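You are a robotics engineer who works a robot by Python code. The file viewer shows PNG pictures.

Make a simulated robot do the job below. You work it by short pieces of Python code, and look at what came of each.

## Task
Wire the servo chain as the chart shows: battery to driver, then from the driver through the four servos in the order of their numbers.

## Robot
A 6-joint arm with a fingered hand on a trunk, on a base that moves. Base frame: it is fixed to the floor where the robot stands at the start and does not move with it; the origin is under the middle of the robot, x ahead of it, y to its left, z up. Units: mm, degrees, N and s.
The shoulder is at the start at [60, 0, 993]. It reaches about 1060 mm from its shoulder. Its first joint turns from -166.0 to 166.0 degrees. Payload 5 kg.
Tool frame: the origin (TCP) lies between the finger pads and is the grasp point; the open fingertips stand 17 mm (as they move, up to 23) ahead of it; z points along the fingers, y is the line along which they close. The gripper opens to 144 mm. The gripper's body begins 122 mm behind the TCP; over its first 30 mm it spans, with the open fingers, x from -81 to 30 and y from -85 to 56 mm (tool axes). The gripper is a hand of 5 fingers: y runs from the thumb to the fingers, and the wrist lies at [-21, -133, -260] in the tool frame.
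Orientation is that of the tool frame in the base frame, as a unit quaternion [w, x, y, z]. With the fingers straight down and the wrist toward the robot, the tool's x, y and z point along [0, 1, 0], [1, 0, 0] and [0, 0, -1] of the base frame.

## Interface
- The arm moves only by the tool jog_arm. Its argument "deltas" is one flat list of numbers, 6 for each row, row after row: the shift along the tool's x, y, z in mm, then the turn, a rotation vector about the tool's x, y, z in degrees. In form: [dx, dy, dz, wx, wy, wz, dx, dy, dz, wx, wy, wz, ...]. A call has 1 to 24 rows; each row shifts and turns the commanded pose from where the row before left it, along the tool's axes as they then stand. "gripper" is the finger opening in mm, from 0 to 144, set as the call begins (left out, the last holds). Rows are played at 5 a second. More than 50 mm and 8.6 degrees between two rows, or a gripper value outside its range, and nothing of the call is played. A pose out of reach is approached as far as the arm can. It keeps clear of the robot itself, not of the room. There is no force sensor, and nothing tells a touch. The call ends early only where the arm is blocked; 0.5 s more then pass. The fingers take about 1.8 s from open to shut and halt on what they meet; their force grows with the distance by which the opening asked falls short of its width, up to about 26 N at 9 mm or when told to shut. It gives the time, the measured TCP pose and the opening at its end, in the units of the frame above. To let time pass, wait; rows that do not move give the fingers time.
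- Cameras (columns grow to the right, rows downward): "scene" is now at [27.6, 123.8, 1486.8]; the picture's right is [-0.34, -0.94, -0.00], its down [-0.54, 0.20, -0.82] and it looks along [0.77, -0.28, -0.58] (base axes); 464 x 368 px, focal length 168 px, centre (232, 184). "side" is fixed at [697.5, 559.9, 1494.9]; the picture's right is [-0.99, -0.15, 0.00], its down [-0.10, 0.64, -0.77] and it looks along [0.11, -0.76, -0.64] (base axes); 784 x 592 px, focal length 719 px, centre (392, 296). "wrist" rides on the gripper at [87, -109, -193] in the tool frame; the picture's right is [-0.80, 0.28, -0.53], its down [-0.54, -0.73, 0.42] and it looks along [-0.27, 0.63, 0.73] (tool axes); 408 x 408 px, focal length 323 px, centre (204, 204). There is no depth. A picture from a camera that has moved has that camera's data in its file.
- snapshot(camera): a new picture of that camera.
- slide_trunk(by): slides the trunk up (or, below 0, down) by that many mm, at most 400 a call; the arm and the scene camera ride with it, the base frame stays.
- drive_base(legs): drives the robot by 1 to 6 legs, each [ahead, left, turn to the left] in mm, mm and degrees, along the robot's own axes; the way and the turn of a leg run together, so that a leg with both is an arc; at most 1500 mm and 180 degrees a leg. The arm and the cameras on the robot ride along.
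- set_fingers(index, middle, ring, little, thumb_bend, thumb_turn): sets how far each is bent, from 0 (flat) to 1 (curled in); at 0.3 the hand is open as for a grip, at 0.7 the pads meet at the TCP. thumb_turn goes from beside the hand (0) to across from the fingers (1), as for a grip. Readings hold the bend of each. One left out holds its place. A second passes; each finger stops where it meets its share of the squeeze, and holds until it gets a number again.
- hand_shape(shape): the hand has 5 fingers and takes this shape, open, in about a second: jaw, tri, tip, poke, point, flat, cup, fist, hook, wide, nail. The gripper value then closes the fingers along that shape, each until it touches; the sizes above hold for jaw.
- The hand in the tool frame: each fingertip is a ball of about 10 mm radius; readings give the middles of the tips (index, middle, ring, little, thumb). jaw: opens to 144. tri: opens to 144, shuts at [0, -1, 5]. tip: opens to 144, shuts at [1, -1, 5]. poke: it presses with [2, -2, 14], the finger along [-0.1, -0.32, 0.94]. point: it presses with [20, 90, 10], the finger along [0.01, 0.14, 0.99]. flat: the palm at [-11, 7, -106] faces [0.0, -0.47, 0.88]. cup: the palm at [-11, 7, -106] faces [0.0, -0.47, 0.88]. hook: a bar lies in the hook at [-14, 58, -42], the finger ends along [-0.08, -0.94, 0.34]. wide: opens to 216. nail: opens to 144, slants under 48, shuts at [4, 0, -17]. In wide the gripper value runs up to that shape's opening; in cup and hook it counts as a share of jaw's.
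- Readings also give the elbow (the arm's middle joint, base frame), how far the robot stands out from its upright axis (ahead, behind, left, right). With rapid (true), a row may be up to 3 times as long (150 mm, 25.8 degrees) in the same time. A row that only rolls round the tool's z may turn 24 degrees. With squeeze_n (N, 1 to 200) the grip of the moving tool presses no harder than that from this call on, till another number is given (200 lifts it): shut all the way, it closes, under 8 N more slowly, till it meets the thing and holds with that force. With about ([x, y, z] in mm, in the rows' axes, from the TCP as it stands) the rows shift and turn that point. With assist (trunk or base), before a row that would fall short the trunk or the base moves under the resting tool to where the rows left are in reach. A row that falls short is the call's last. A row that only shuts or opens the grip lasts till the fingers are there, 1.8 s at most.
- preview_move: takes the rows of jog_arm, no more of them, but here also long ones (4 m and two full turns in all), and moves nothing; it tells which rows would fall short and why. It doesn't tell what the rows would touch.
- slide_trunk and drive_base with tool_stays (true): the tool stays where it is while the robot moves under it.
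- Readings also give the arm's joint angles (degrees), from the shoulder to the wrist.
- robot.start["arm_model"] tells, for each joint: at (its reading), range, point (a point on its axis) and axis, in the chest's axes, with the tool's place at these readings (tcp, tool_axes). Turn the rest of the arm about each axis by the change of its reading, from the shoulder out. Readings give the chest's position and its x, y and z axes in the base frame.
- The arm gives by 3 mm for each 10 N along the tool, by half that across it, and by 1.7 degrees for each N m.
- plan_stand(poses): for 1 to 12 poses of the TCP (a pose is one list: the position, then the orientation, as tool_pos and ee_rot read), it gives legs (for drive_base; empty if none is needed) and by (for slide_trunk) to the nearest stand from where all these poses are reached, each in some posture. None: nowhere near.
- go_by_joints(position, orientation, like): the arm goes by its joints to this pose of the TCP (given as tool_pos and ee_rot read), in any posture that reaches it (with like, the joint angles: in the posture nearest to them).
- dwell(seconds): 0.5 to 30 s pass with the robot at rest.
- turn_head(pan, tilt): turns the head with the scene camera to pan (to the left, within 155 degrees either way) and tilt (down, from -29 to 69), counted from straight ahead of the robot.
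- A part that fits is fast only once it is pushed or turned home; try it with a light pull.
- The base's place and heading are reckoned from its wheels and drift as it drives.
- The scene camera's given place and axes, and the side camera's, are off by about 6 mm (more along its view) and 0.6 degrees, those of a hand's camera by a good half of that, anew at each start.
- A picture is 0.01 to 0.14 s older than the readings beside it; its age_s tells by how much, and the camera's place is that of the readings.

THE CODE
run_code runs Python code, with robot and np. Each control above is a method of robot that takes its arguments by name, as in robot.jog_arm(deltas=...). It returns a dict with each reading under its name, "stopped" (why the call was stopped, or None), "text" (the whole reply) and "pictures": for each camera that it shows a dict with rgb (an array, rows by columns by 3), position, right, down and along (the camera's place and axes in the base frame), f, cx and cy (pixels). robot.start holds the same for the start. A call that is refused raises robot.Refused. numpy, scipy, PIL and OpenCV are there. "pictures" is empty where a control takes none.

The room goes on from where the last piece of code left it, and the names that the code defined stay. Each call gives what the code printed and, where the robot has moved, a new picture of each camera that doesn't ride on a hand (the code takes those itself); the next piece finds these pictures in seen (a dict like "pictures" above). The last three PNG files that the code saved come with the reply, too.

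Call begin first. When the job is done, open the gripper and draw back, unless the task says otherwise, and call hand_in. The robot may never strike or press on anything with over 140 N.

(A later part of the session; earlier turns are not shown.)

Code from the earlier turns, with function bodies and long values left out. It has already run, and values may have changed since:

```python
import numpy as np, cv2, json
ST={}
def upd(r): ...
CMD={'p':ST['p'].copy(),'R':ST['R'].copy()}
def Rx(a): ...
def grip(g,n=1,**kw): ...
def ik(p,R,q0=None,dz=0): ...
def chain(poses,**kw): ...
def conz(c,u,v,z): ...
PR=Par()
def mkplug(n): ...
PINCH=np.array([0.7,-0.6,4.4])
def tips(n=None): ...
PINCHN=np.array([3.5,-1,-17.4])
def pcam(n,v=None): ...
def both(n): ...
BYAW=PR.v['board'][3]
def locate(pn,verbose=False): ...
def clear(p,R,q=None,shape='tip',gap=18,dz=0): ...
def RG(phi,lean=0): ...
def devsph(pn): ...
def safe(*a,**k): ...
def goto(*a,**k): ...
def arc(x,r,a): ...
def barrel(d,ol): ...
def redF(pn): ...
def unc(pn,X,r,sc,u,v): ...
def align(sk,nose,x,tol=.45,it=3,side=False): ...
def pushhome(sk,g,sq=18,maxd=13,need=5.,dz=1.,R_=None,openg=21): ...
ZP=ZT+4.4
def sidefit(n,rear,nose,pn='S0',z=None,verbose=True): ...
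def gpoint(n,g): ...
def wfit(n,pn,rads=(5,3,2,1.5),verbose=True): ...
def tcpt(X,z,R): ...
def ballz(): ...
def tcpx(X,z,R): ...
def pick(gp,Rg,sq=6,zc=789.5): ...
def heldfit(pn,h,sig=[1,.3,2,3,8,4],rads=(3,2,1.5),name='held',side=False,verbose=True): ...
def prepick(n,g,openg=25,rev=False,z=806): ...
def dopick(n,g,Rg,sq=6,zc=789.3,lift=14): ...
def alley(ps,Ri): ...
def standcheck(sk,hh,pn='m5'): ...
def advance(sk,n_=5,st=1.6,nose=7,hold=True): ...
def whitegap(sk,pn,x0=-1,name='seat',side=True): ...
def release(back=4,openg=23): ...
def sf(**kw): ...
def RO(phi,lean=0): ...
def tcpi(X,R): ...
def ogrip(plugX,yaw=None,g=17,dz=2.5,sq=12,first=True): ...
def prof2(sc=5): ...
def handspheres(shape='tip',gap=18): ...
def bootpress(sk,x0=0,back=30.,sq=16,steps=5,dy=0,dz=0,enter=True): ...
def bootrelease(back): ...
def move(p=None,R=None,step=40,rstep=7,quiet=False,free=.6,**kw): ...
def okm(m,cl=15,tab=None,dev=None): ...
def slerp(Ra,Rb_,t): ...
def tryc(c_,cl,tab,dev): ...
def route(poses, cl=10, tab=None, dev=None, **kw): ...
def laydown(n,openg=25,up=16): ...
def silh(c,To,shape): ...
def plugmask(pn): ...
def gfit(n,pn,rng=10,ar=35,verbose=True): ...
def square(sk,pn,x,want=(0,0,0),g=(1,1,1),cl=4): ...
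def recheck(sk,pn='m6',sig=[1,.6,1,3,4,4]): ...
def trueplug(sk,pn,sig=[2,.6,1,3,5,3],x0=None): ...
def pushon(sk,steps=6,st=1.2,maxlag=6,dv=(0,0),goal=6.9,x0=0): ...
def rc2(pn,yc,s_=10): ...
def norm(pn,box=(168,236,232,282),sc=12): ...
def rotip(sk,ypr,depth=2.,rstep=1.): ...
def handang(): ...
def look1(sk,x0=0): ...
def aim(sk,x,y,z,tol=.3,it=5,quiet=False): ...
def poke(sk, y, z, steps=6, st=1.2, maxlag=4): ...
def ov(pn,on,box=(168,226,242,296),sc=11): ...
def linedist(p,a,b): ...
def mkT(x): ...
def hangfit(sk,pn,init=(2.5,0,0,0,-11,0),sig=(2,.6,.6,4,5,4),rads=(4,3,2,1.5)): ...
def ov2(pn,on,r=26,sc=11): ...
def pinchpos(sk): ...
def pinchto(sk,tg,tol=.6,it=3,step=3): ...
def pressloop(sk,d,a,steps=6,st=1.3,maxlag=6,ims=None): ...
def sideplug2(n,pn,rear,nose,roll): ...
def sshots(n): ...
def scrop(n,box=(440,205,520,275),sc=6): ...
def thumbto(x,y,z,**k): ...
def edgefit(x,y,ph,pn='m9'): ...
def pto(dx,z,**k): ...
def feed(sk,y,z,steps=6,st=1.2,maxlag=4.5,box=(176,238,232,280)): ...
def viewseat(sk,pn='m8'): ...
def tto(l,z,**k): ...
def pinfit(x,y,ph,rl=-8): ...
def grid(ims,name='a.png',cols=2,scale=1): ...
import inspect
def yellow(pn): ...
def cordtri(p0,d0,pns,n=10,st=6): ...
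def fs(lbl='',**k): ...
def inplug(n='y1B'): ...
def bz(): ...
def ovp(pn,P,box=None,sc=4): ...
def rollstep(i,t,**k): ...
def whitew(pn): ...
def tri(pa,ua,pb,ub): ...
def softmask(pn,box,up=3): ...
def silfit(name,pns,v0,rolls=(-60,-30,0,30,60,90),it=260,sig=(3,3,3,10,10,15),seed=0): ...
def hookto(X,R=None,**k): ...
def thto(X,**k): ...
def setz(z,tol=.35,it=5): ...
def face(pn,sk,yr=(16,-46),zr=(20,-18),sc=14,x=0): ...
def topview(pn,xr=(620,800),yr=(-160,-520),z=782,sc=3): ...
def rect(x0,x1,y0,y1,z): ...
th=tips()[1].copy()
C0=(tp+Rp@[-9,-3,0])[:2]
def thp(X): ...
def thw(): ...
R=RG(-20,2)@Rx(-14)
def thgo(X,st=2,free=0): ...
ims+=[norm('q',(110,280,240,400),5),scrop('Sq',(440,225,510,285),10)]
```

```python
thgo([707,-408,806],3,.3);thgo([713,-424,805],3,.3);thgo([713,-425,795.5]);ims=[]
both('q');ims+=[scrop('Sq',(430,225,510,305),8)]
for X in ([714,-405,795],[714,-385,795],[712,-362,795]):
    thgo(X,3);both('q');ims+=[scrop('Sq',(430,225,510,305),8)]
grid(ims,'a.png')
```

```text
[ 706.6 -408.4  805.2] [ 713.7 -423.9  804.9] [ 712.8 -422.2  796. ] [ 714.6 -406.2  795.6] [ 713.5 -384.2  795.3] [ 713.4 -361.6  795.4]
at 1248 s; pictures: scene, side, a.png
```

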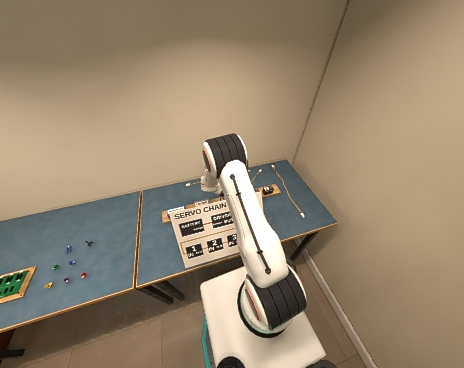

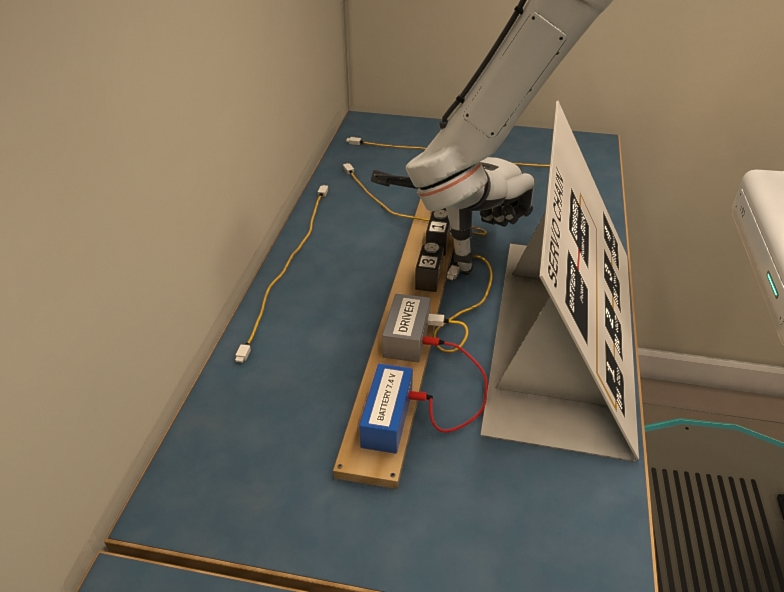

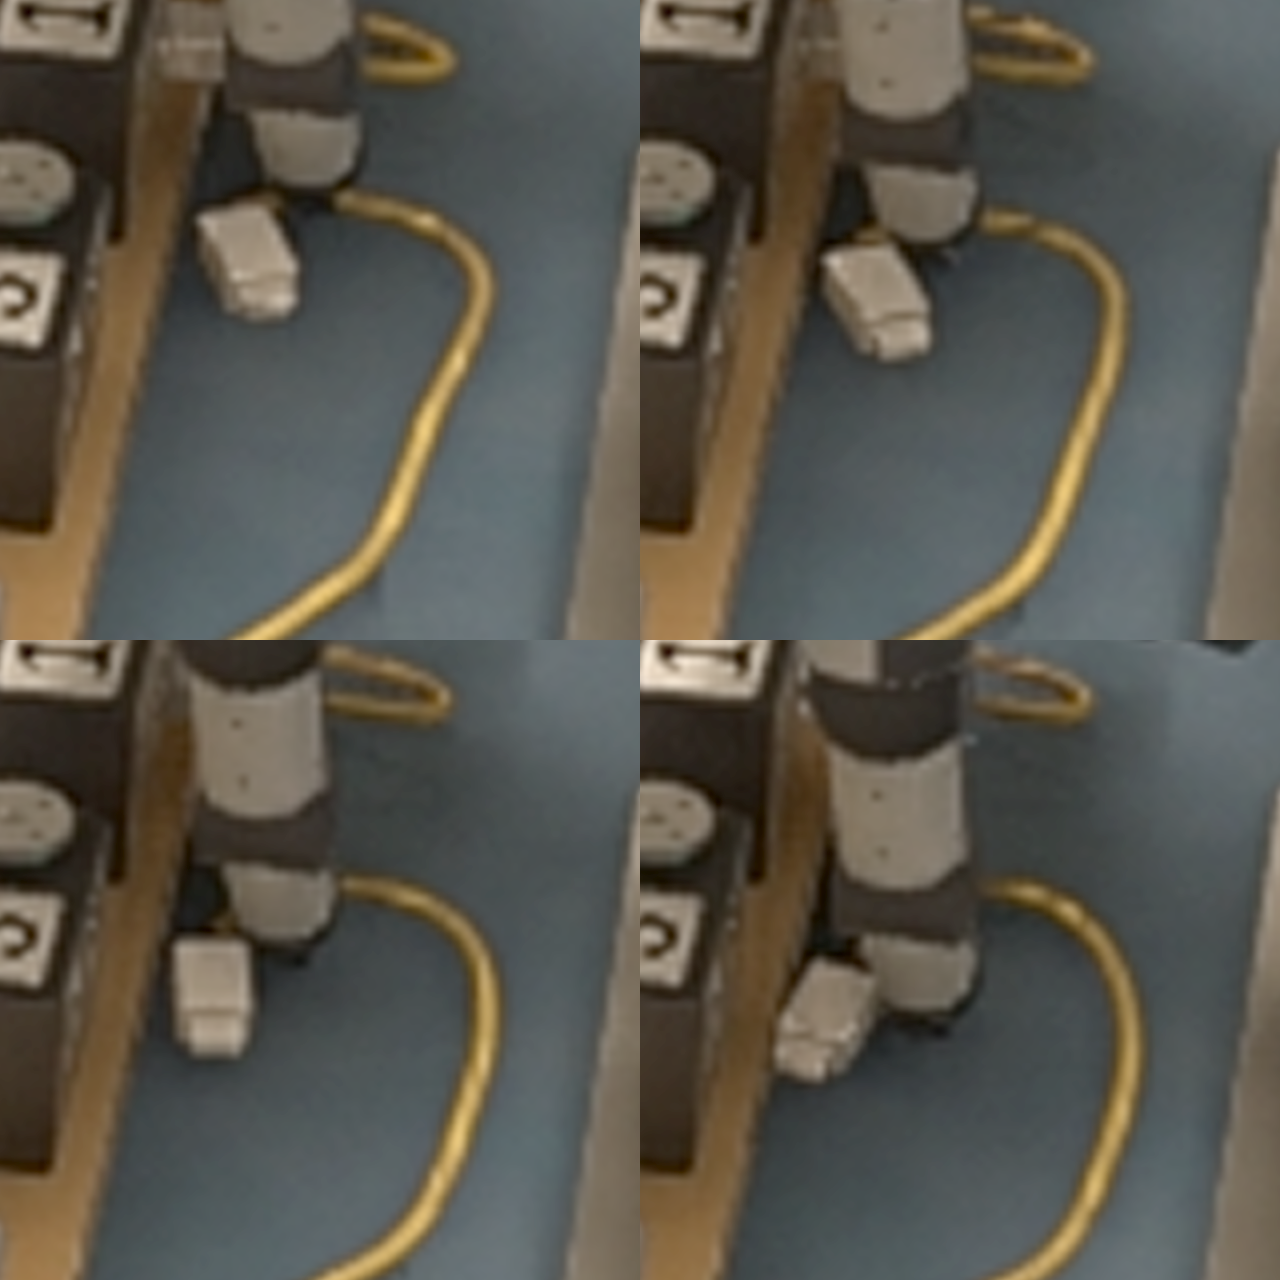

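```python
thgo([710,-363,812],4,.4);thgo([708,-375,850],8,.5)
grip(30,n=4)
R=RG(BYAW,0);safe([(np.array([706,-372,850.])-R@PINCH,R)],cl=5,step=10,rstep=3)
both('q');locate('q');devsph('q')
grid([topview('q',(640,780),(-260,-480),sc=4),topview('Sq',(640,780),(-260,-480),sc=4)],'a.png',2)
```

```text
[ 710.9 -363.8  811.7] [ 708.4 -374.6  849.3] at [ 704.6 -372.3  854.8] err [-0.7  0.3  0.4] [-0.2  0.1  0.3] gap 29.4 J [-4.1, 33.9, 0.0, 115.2, -67.4, 58.1, 122.6]
at 1255 s; pictures: scene, side, a.png
```

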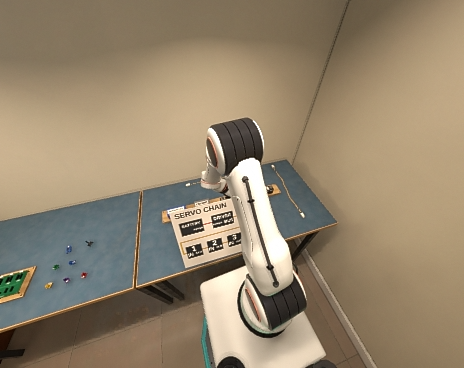

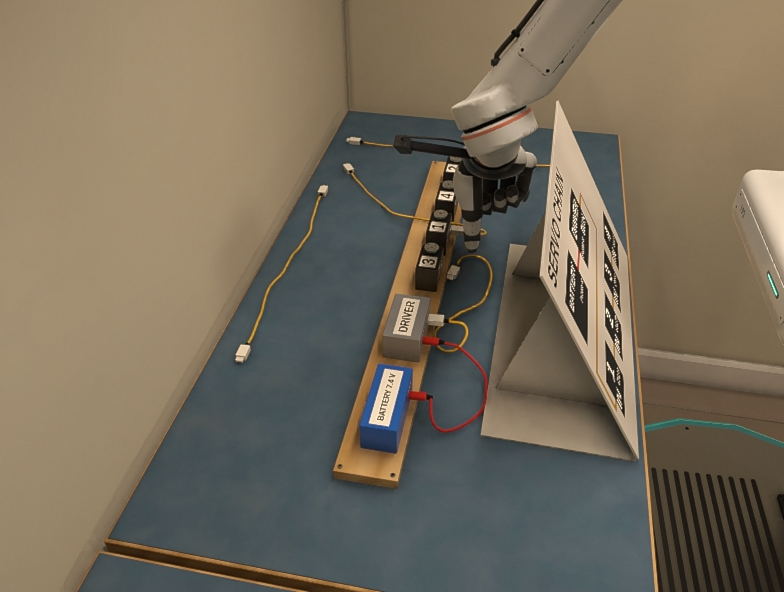

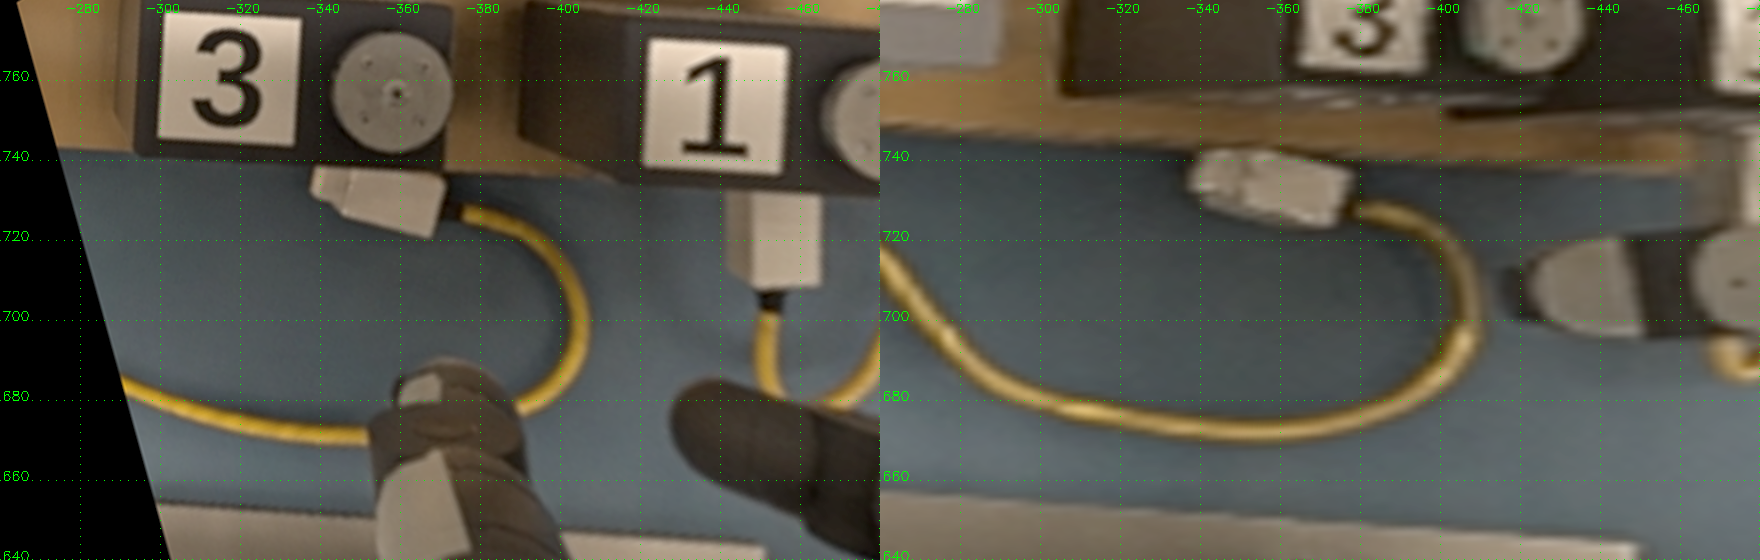

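```python
move(CMD['p']+[0,0,8],quiet=True);grip(110,n=5)
R=RG(-12,0)@Rx(-6)
for X in ([723,-403,793],[692,-368,793],[685,-350,793]): print(clear(thp(X),R,None,'tip',110),np.round(np.array(X)+R@(tips()[0]-th)))
safe([(thp([718,-396,858]),R),(thp([721,-401,812]),R)],cl=3,step=8,rstep=3)
thgo([723,-404,797],3,.3);thgo([723,-404,793]);ims=[]
both('q');ims+=[scrop('Sq',(430,225,510,305),8)]
for X in ([712,-392,792.5],[700,-380,792.5],[690,-366,792.5]):
    thgo(X,3);both('q');ims+=[scrop('Sq',(430,225,510,305),8)]
grid(ims,'a.png')
```

```text
{'chart': 47, 'dev': 7, 'table': 3, 'wall': 190, 'rwall': 329} [ 696. -531.  805.]
{'chart': 13, 'dev': 36, 'table': 3, 'wall': 223, 'rwall': 363} [ 665. -496.  805.]
{'chart': 4, 'dev': 43, 'table': 3, 'wall': 231, 'rwall': 380} [ 658. -478.  805.]
at [ 706.1 -465.7  821.6] err [-1.7 -1.1 -1.2] [ 0.1 -0.2 -0.3] gap 111.2 J [3.8, 43.0, 0.0, 108.1, -73.9, 62.6, 126.7]
[ 724.  -404.4  795.9] [ 724.  -404.3  792.6] [ 712.8 -391.9  792.4] [ 700.3 -380.6  793.9] [ 690.1 -365.6  792.8]
at 1269 s; pictures: scene, side, a.png
```

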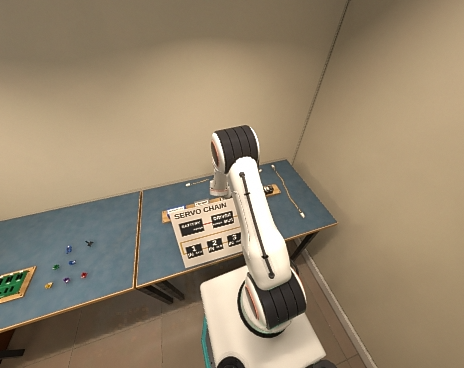

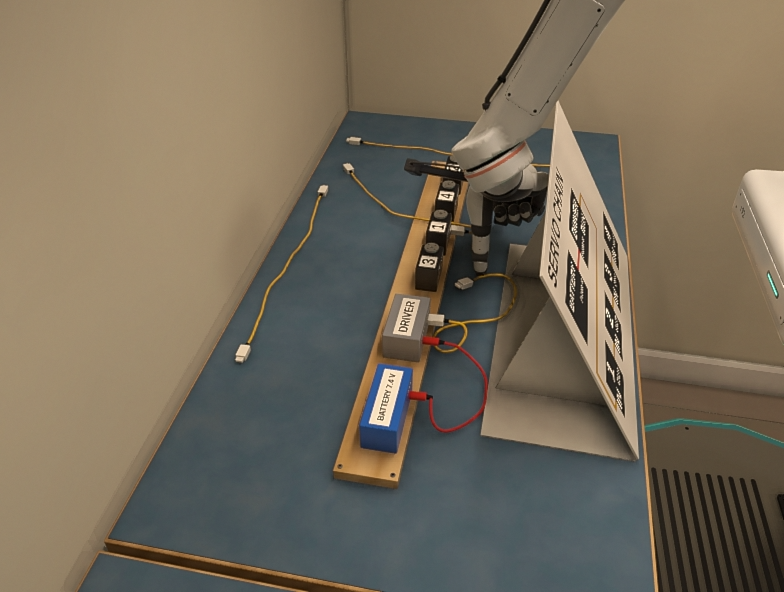

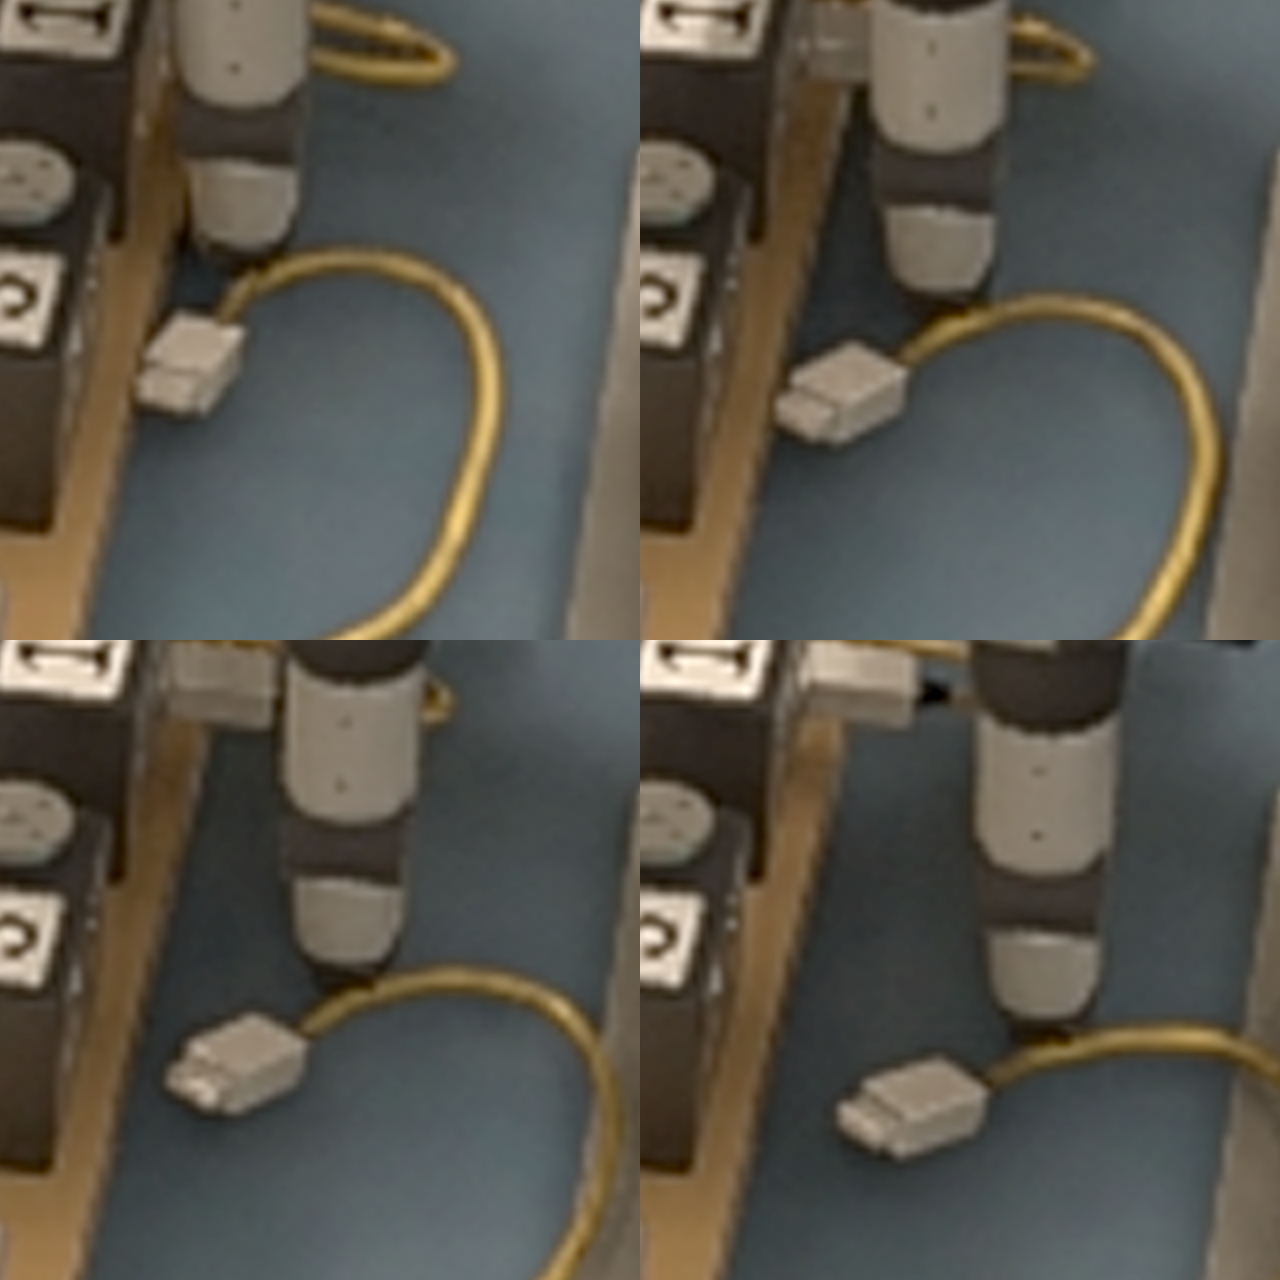

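```python
thgo([694,-372,800],3,.3);thgo([706,-372,840],8,.5)
R=RG(0,8);safe([(np.array([715,-345,880.])-R@PINCH,R)],cl=5,step=10,rstep=3)
upd(robot.hand_shape(shape='nail'));grip(25,n=6)
R=RG(5,2);safe([(tcpx([708,-325],835,R),R)],cl=5,step=8,rstep=3)
both('q');locate('q');devsph('q')
X=conz(pcam('Sq'),430+(880-640)/8,225+(1105-640)/8,787);print(X)
PR.add('y1B',[X[0],X[1],ZP,35,0,0],[6,6,.01,15,.01,.01]);mkplug('y1B');gfit('y1B','q')
gp=gpoint('y1B',15)
for yaw in (10,15,20,25,30):
    print(yaw,[ (lambda c:(c['chart'],c['dev']))(clear(tcpx(gp,789,RG(yaw,L_)),RG(yaw,L_),None,'nail',25)) for L_ in (0,4,8,12)])
grid([ov2('q',['y1B'],44,7),ov2('Sq',['y1B'],30,10)],'a.png')
```

```text
[ 693.  -370.9  800.9] [ 706.7 -372.2  839.1] at [ 716.  -344.7  884. ] err [ 1.1  0.9 -0.5] [-0.2 -0.1  0. ] gap 111.2 J [-6.7, 34.3, 0.0, 107.9, -62.4, 69.2, 105.0]
at [ 703.7 -326.9  818.3] err [-0.3 -0.5  0.6] [-0.  -0.2  0.2] gap 24.6 J [-9.4, 38.1, 0.0, 115.6, -69.6, 54.5, 125.2]
[ 720.5 -325.1  787. ]
  search [ 713.9 -319.8  784.4   60.     0.     0. ] 559.0
  y1B @ q [ 714.5 -319.5  784.4   60.2    0.    -0. ]
10 [(-18, 16), (-3, 13), (14, 9), (19, 5)]
15 [(-28, 11), (-13, 8), (3, 5), (19, 1)]
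20 [(-37, 6), (-23, 3), (-8, 1), (7, -3)]
25 [(-45, 1), (-33, -1), (-19, -3), (-4, -6)]
30 [(-52, -3), (-41, -6), (-28, -8), (-15, -9)]
at 1281 s; pictures: scene, side, a.png
```

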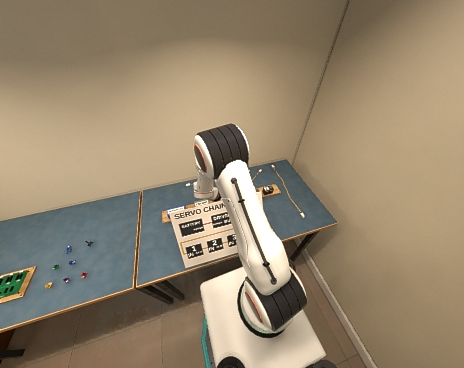

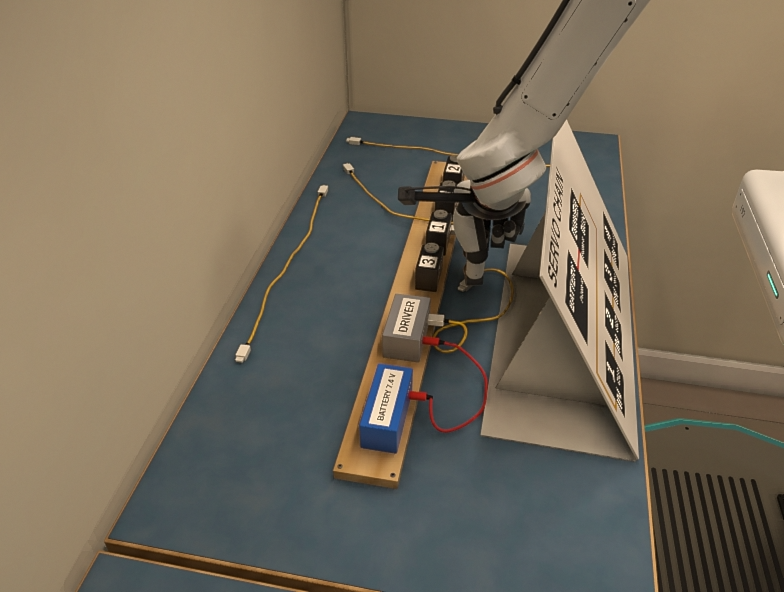

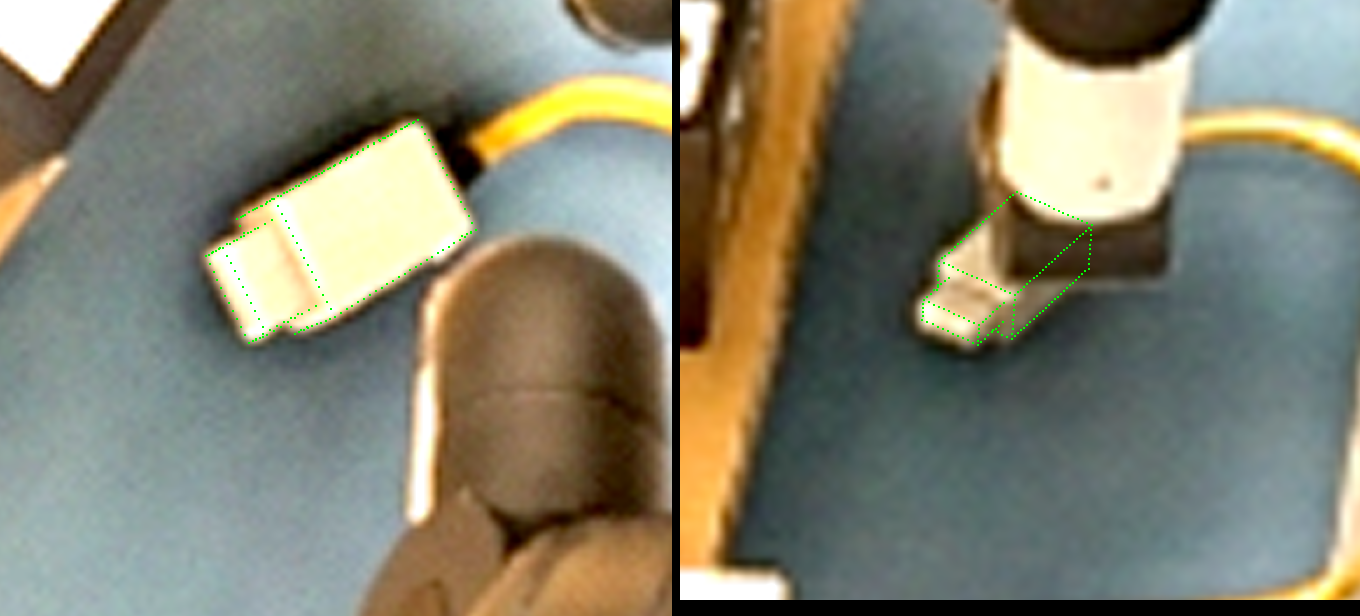

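```python
grip(40,n=3);print(tips().tolist())
R=RG(-4,0);nl=np.array([3.,-22.5,-17.4])
def nlp(X): return np.array(X,float)-R@nl
for X in ([709,-307,792],[721,-333,792]): print(clear(nlp(X),R,None,'nail',40))
safe([(nlp([708,-306,812]),R)],cl=3,step=6,rstep=2)
def nlgo(X,st=2,free=0): move(nlp(X),R,step=st,quiet=True,free=free);print(np.round(ST['p']+ST['R']@nl,1),end=' ')
nlgo([708,-306,798],4,.3);nlgo([708,-306,793.5]);ims=[]
for X in ([715,-319,793.5],[720,-330,793.5]):
    nlgo(X);both('q');ims+=[norm('q',(130,215,250,320),6)]
grid(ims,'a.png')
```

```text
[[3.1, 29.8, -14.8], [2.2, -30.9, -17.8]]
{'chart': -3, 'dev': 21, 'table': 2, 'wall': 222, 'rwall': 492}
{'chart': 13, 'dev': 7, 'table': 2, 'wall': 208, 'rwall': 467}
{'chart': 1, 'dev': 26, 'table': 22, 'wall': 223, 'rwall': 493, 'jump': 3, 'err': np.float64(0.0), 'j6': 55} [ -9.2  42.6   0.  112.1 -66.7  56.3 131.2]
NOT MOVED
Traceback (most recent call last):
  File "code261", line 5, in <module>
    safe([(nlp([708,-306,812]),R)],cl=3,step=6,rstep=2)
    ~~~~^^^^^^^^^^^^^^^^^^^^^^^^^^^^^^^^^^^^^^^^^^^^^^^
  File "code78", line 4, in safe
    if not _safe(*a,**k): raise Halt('safe')
                          ^^^^^^^^^^^^^^^^^^
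Halt: safe
at 1287 s; pictures: scene, side
```

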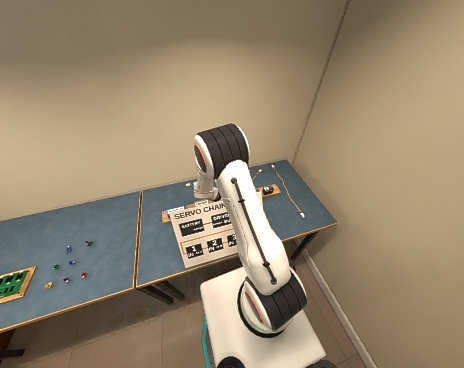

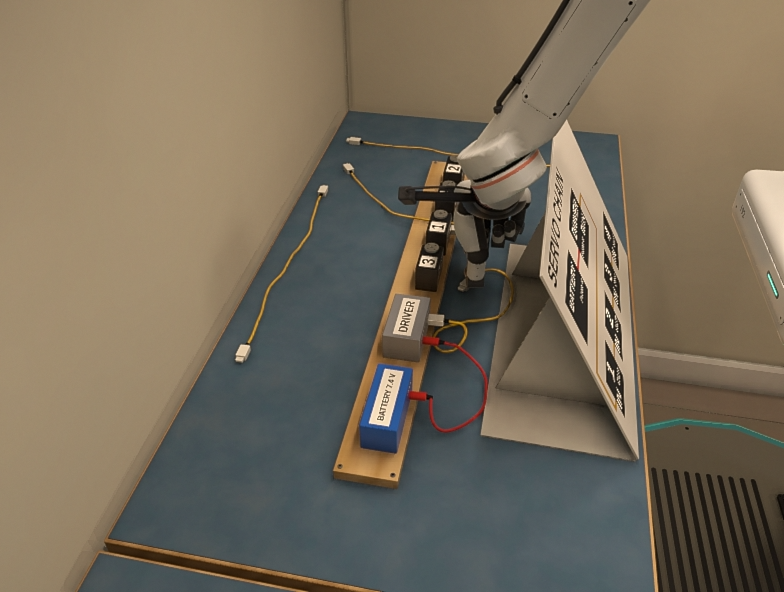

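```python
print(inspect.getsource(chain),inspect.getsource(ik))
for yaw in (-15,-8,0):
    for L_ in (0,4,8):
        R=RG(yaw,L_);o=[]
        for X in ([709,-307,792],[720,-331,792]):
            m=chain([(nlp(X),R)])[0][0];c=clear(nlp(X),R,None,'nail',40);o.append((m['chart'],m['dev'],c['chart'],c['dev']))
        print(yaw,L_,o)
```

```text
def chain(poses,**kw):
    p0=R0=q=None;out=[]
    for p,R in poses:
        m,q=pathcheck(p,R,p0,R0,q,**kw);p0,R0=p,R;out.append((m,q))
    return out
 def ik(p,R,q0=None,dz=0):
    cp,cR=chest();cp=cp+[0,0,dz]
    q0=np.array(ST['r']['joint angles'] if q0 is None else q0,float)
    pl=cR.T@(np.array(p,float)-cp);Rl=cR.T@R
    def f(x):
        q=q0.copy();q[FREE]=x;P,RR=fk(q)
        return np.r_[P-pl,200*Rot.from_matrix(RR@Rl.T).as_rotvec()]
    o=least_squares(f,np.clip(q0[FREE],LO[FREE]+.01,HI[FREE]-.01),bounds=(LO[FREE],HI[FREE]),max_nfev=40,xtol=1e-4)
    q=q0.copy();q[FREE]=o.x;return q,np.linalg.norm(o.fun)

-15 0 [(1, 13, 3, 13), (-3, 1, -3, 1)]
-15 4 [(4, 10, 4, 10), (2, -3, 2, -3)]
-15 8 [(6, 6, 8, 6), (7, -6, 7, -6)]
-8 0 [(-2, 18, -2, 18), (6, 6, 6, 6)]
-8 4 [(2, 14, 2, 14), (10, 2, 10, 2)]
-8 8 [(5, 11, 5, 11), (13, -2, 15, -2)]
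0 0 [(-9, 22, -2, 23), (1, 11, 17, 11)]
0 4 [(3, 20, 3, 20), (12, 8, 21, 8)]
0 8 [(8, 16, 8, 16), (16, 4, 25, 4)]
at 1287 s; pictures: none, as the robot has not moved
```

```python
R=RG(0,7)
safe([(nlp([710,-306,812]),R)],cl=3,step=6,rstep=2)
def nlgo(X,st=2,free=0): move(nlp(X),R,step=st,quiet=True,free=free);print(np.round(ST['p']+ST['R']@nl,1),end=' ')
nlgo([710,-305,798],4,.3);nlgo([710,-305,793.5]);ims=[]
for X in ([715,-318,793.5],[718.5,-329,793.5]):
    nlgo(X);both('q');ims+=[norm('q',(130,215,250,320),6)]
grid(ims,'a.png')
```

```text
at [ 703.6 -327.9  795. ] err [-1.3  0.6 -0.1] [ 0.2  0.3 -0.1] gap 35.0 J [-8.7, 44.4, 0.0, 107.8, -63.4, 60.9, 117.5]
[ 709.5 -305.7  796.7] [ 709.8 -304.3  794.7] [ 715.5 -317.2  793.4] [ 718.8 -328.2  794.2]
at 1293 s; pictures: scene, side, a.png
```

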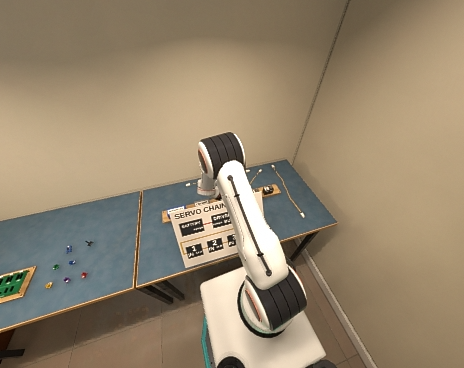

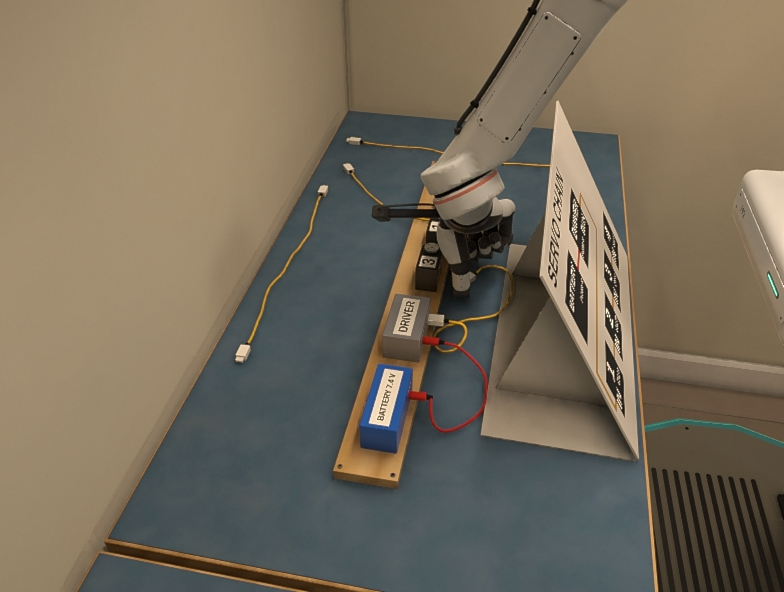

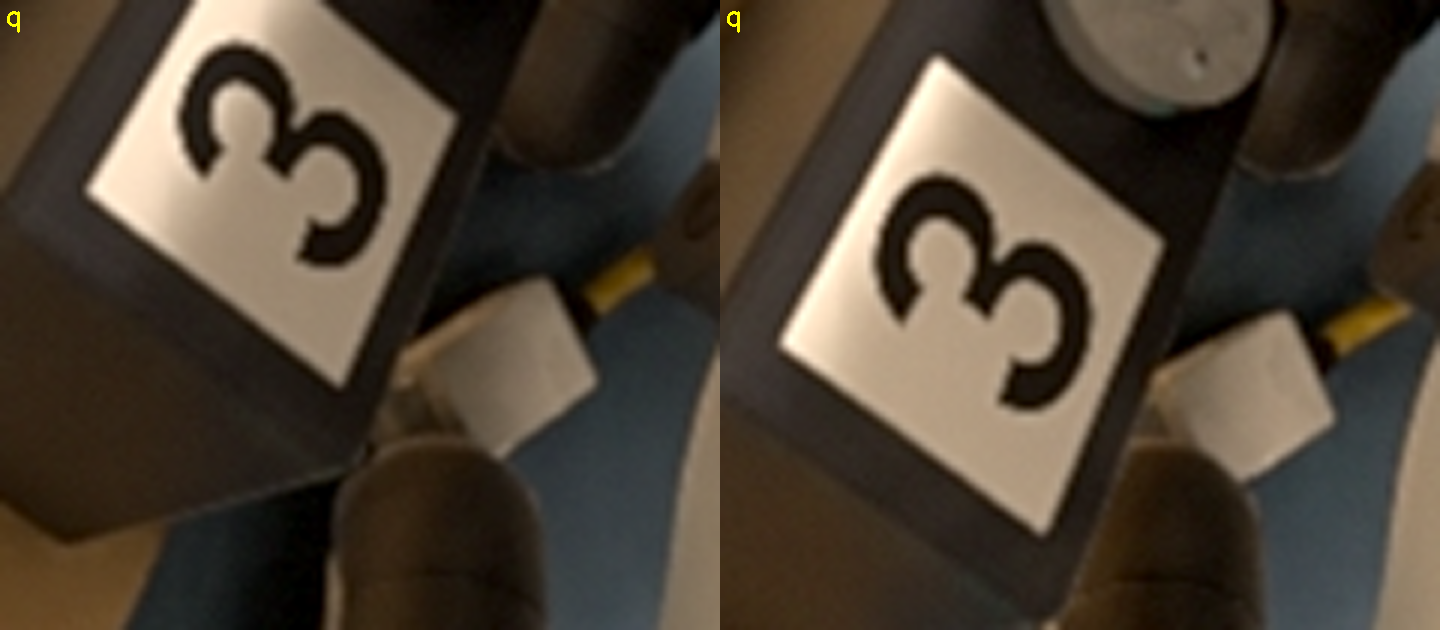

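```python
nlgo([715,-323,795]);nlgo([712,-322,825],6,.4)
R0_=RG(0,0);safe([(tcpx([704,-345],835,R0_),R0_)],cl=3,step=6,rstep=2)
both('q');locate('q');devsph('q')
PR.add('y1B',[728,-336,ZP,55,0,0],[6,6,.01,15,.01,.01]);mkplug('y1B');gfit('y1B','q');print(gpoint('y1B',28),gpoint('y1B',-7))
grid([ov2('q',['y1B'],44,7),topview('Sq',(620,780),(-240,-480),sc=4)],'a.png')
```

```text
[ 716.5 -322.6  795.9] [ 712.5 -320.9  826.2] at [ 701.1 -344.6  817.6] err [0.6 1.4 0. ] [ 0.1 -0.1 -0. ] gap 40.2 J [-7.3, 37.9, 0.0, 116.0, -69.5, 54.4, 128.9]
  search [ 716.1 -333.1  784.4   54.     0.     0. ] 522.0
  y1B @ q [ 715.  -334.4  784.4   52.1    0.     0. ]
[ 697.8 -356.5  784.4] [ 719.3 -328.9  784.4]
at 1297 s; pictures: scene, side, a.png
```

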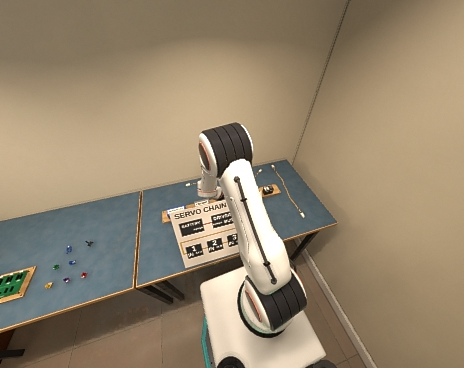

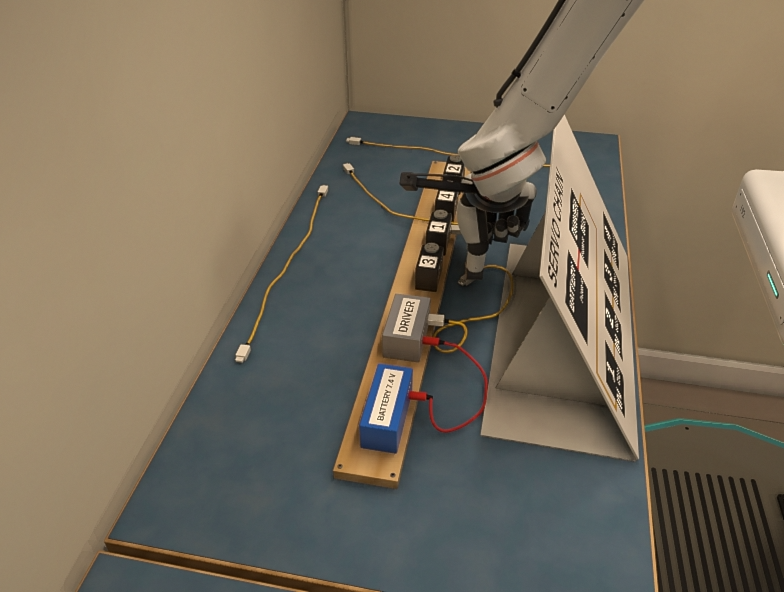

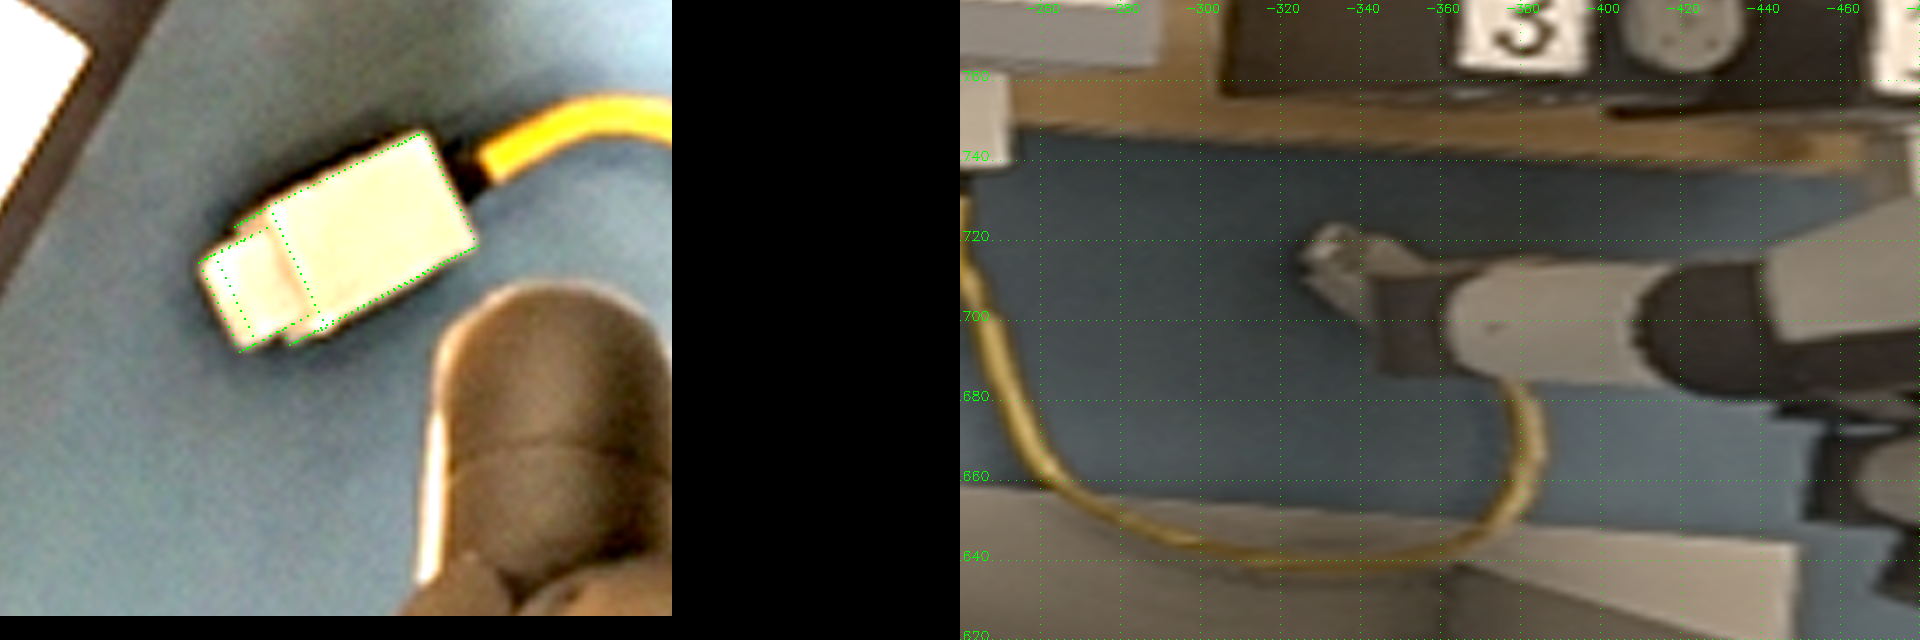

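```python
R=RG(0,6)
safe([(nlp([706,-322,812]),R)],cl=3,step=6,rstep=2)
nlgo([706,-322,798],4,.3);nlgo([706,-322.5,793]);ims=[]
for X in ([713,-326,793],[720,-330,793]):
    nlgo(X);both('q');ims+=[norm('q',(130,215,250,320),6)]
nlgo([716,-325,795]);nlgo([712,-322,825],6,.4)
safe([(tcpx([704,-345],835,R0_),R0_)],cl=3,step=6,rstep=2)
both('q');locate('q');devsph('q');PR.v['y1B'][:4]=[720,-338,ZP,35];gfit('y1B','q');ims+=[ov2('q',['y1B'],44,7)]
grid(ims,'a.png')
```

```text
at [ 699.7 -344.6  795.6] err [-1.5 -0.1  0.6] [-0.1  0.2  0. ] gap 40.2 J [-7.0, 43.4, 0.0, 109.8, -65.5, 58.7, 119.7]
[ 706.9 -322.9  797.5] [ 705.6 -322.4  792.8] [ 713.  -325.9  794.6] [ 720.3 -329.6  794. ] [ 717.4 -325.1  794.9] [ 711.8 -322.4  825.7] at [ 701.4 -347.9  817.9] err [ 0.9 -1.9  0.3] [ 0.1 -0.1  0.1] gap 40.2 J [-7.1, 37.9, 0.0, 116.0, -69.6, 54.2, 129.0]
  search [ 715.6 -336.5  784.4   50.     0.     0. ] 563.0
  y1B @ q [ 715.6 -336.6  784.4   50.1    0.     0. ]
at 1307 s; pictures: scene, side, a.png
```

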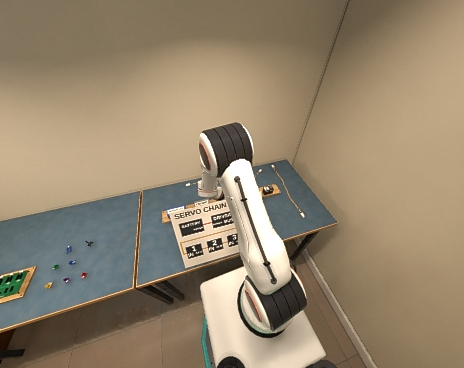

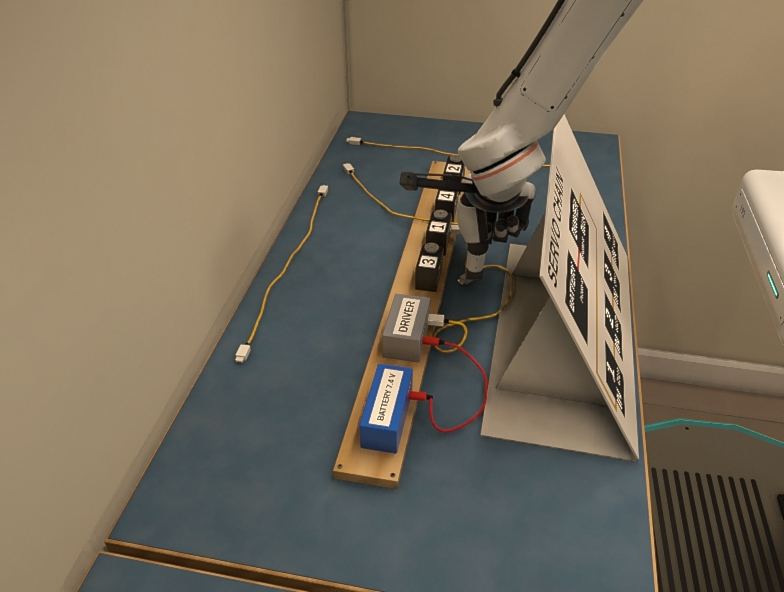

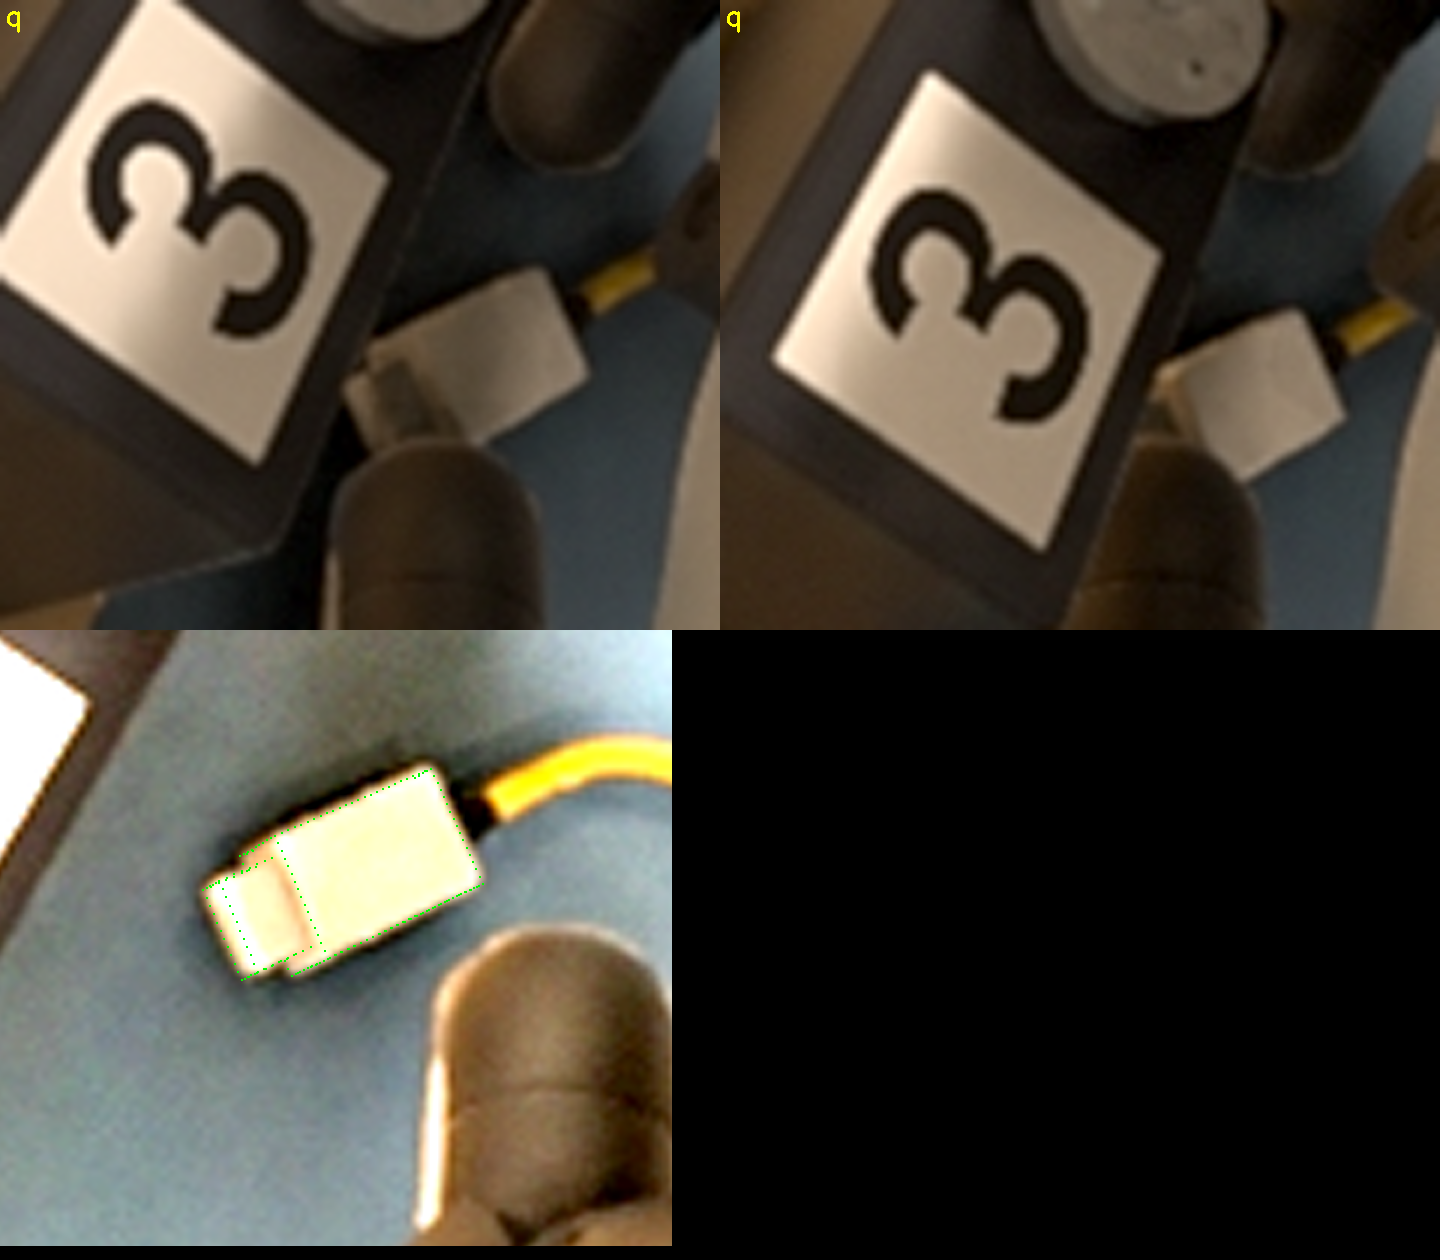

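```python
gp=gpoint('y1B',12);best=[]
for yaw in (10,13,16,19):
    for L_ in (6,8,10,12):
        R=RG(yaw,L_);m=chain([(tcpx(gp,790,R),R)])[0][0];c=clear(tcpx(gp,790,R),R,None,'nail',30);print((yaw,L_,m['chart'],min(m['dev'],c['dev'])),end=' ')
    print()
```

```text
(10, 6, -8, 10) (10, 8, -1, 8) (10, 10, 5, 6) (10, 12, 10, 4) 
(13, 6, -13, 7) (13, 8, -7, 5) (13, 10, 0, 3) (13, 12, 6, 1) 
(16, 6, -17, 5) (16, 8, -12, 3) (16, 10, -6, 1) (16, 12, 0, -1) 
(19, 6, -22, 2) (19, 8, -16, 0) (19, 10, -11, -1) (19, 12, -5, -3)
at 1307 s; pictures: none, as the robot has not moved
```

```python
grip(32,n=2);Rg=RG(10,11)
safe([(tcpx(gp,815,Rg),Rg)],cl=3,step=6,rstep=2)
move(tcpx(gp,799,Rg),Rg,step=5,quiet=True,free=.4);move(tcpx(gp,792,Rg),Rg,step=2.5,quiet=True,free=0)
print(np.round(ST['p']+ST['R']@PINCHN,1),gp);both('q');ims=[norm('q',(140,215,250,320),6)]
r=grip(0,n=1,squeeze_n=4);r=grip(0,n=6);print(r['finger_gap'],tips().tolist());both('q');ims+=[norm('q',(140,215,250,320),6)]
grid(ims,'a.png')
```

```text
at [ 699.9 -347.5  798.4] err [-1.5  0.5 -0.2] [-0.3  0.  -0.1] gap 31.4 J [-7.2, 43.3, 0.0, 109.8, -68.7, 58.5, 111.3]
[ 708.1 -346.   792.8] [ 707.9 -345.9  784.4]
13.6 [[4.2, 16.3, -16.5], [2.8, -18.2, -18.1]]
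at 1315 s; pictures: scene, side, a.png
```

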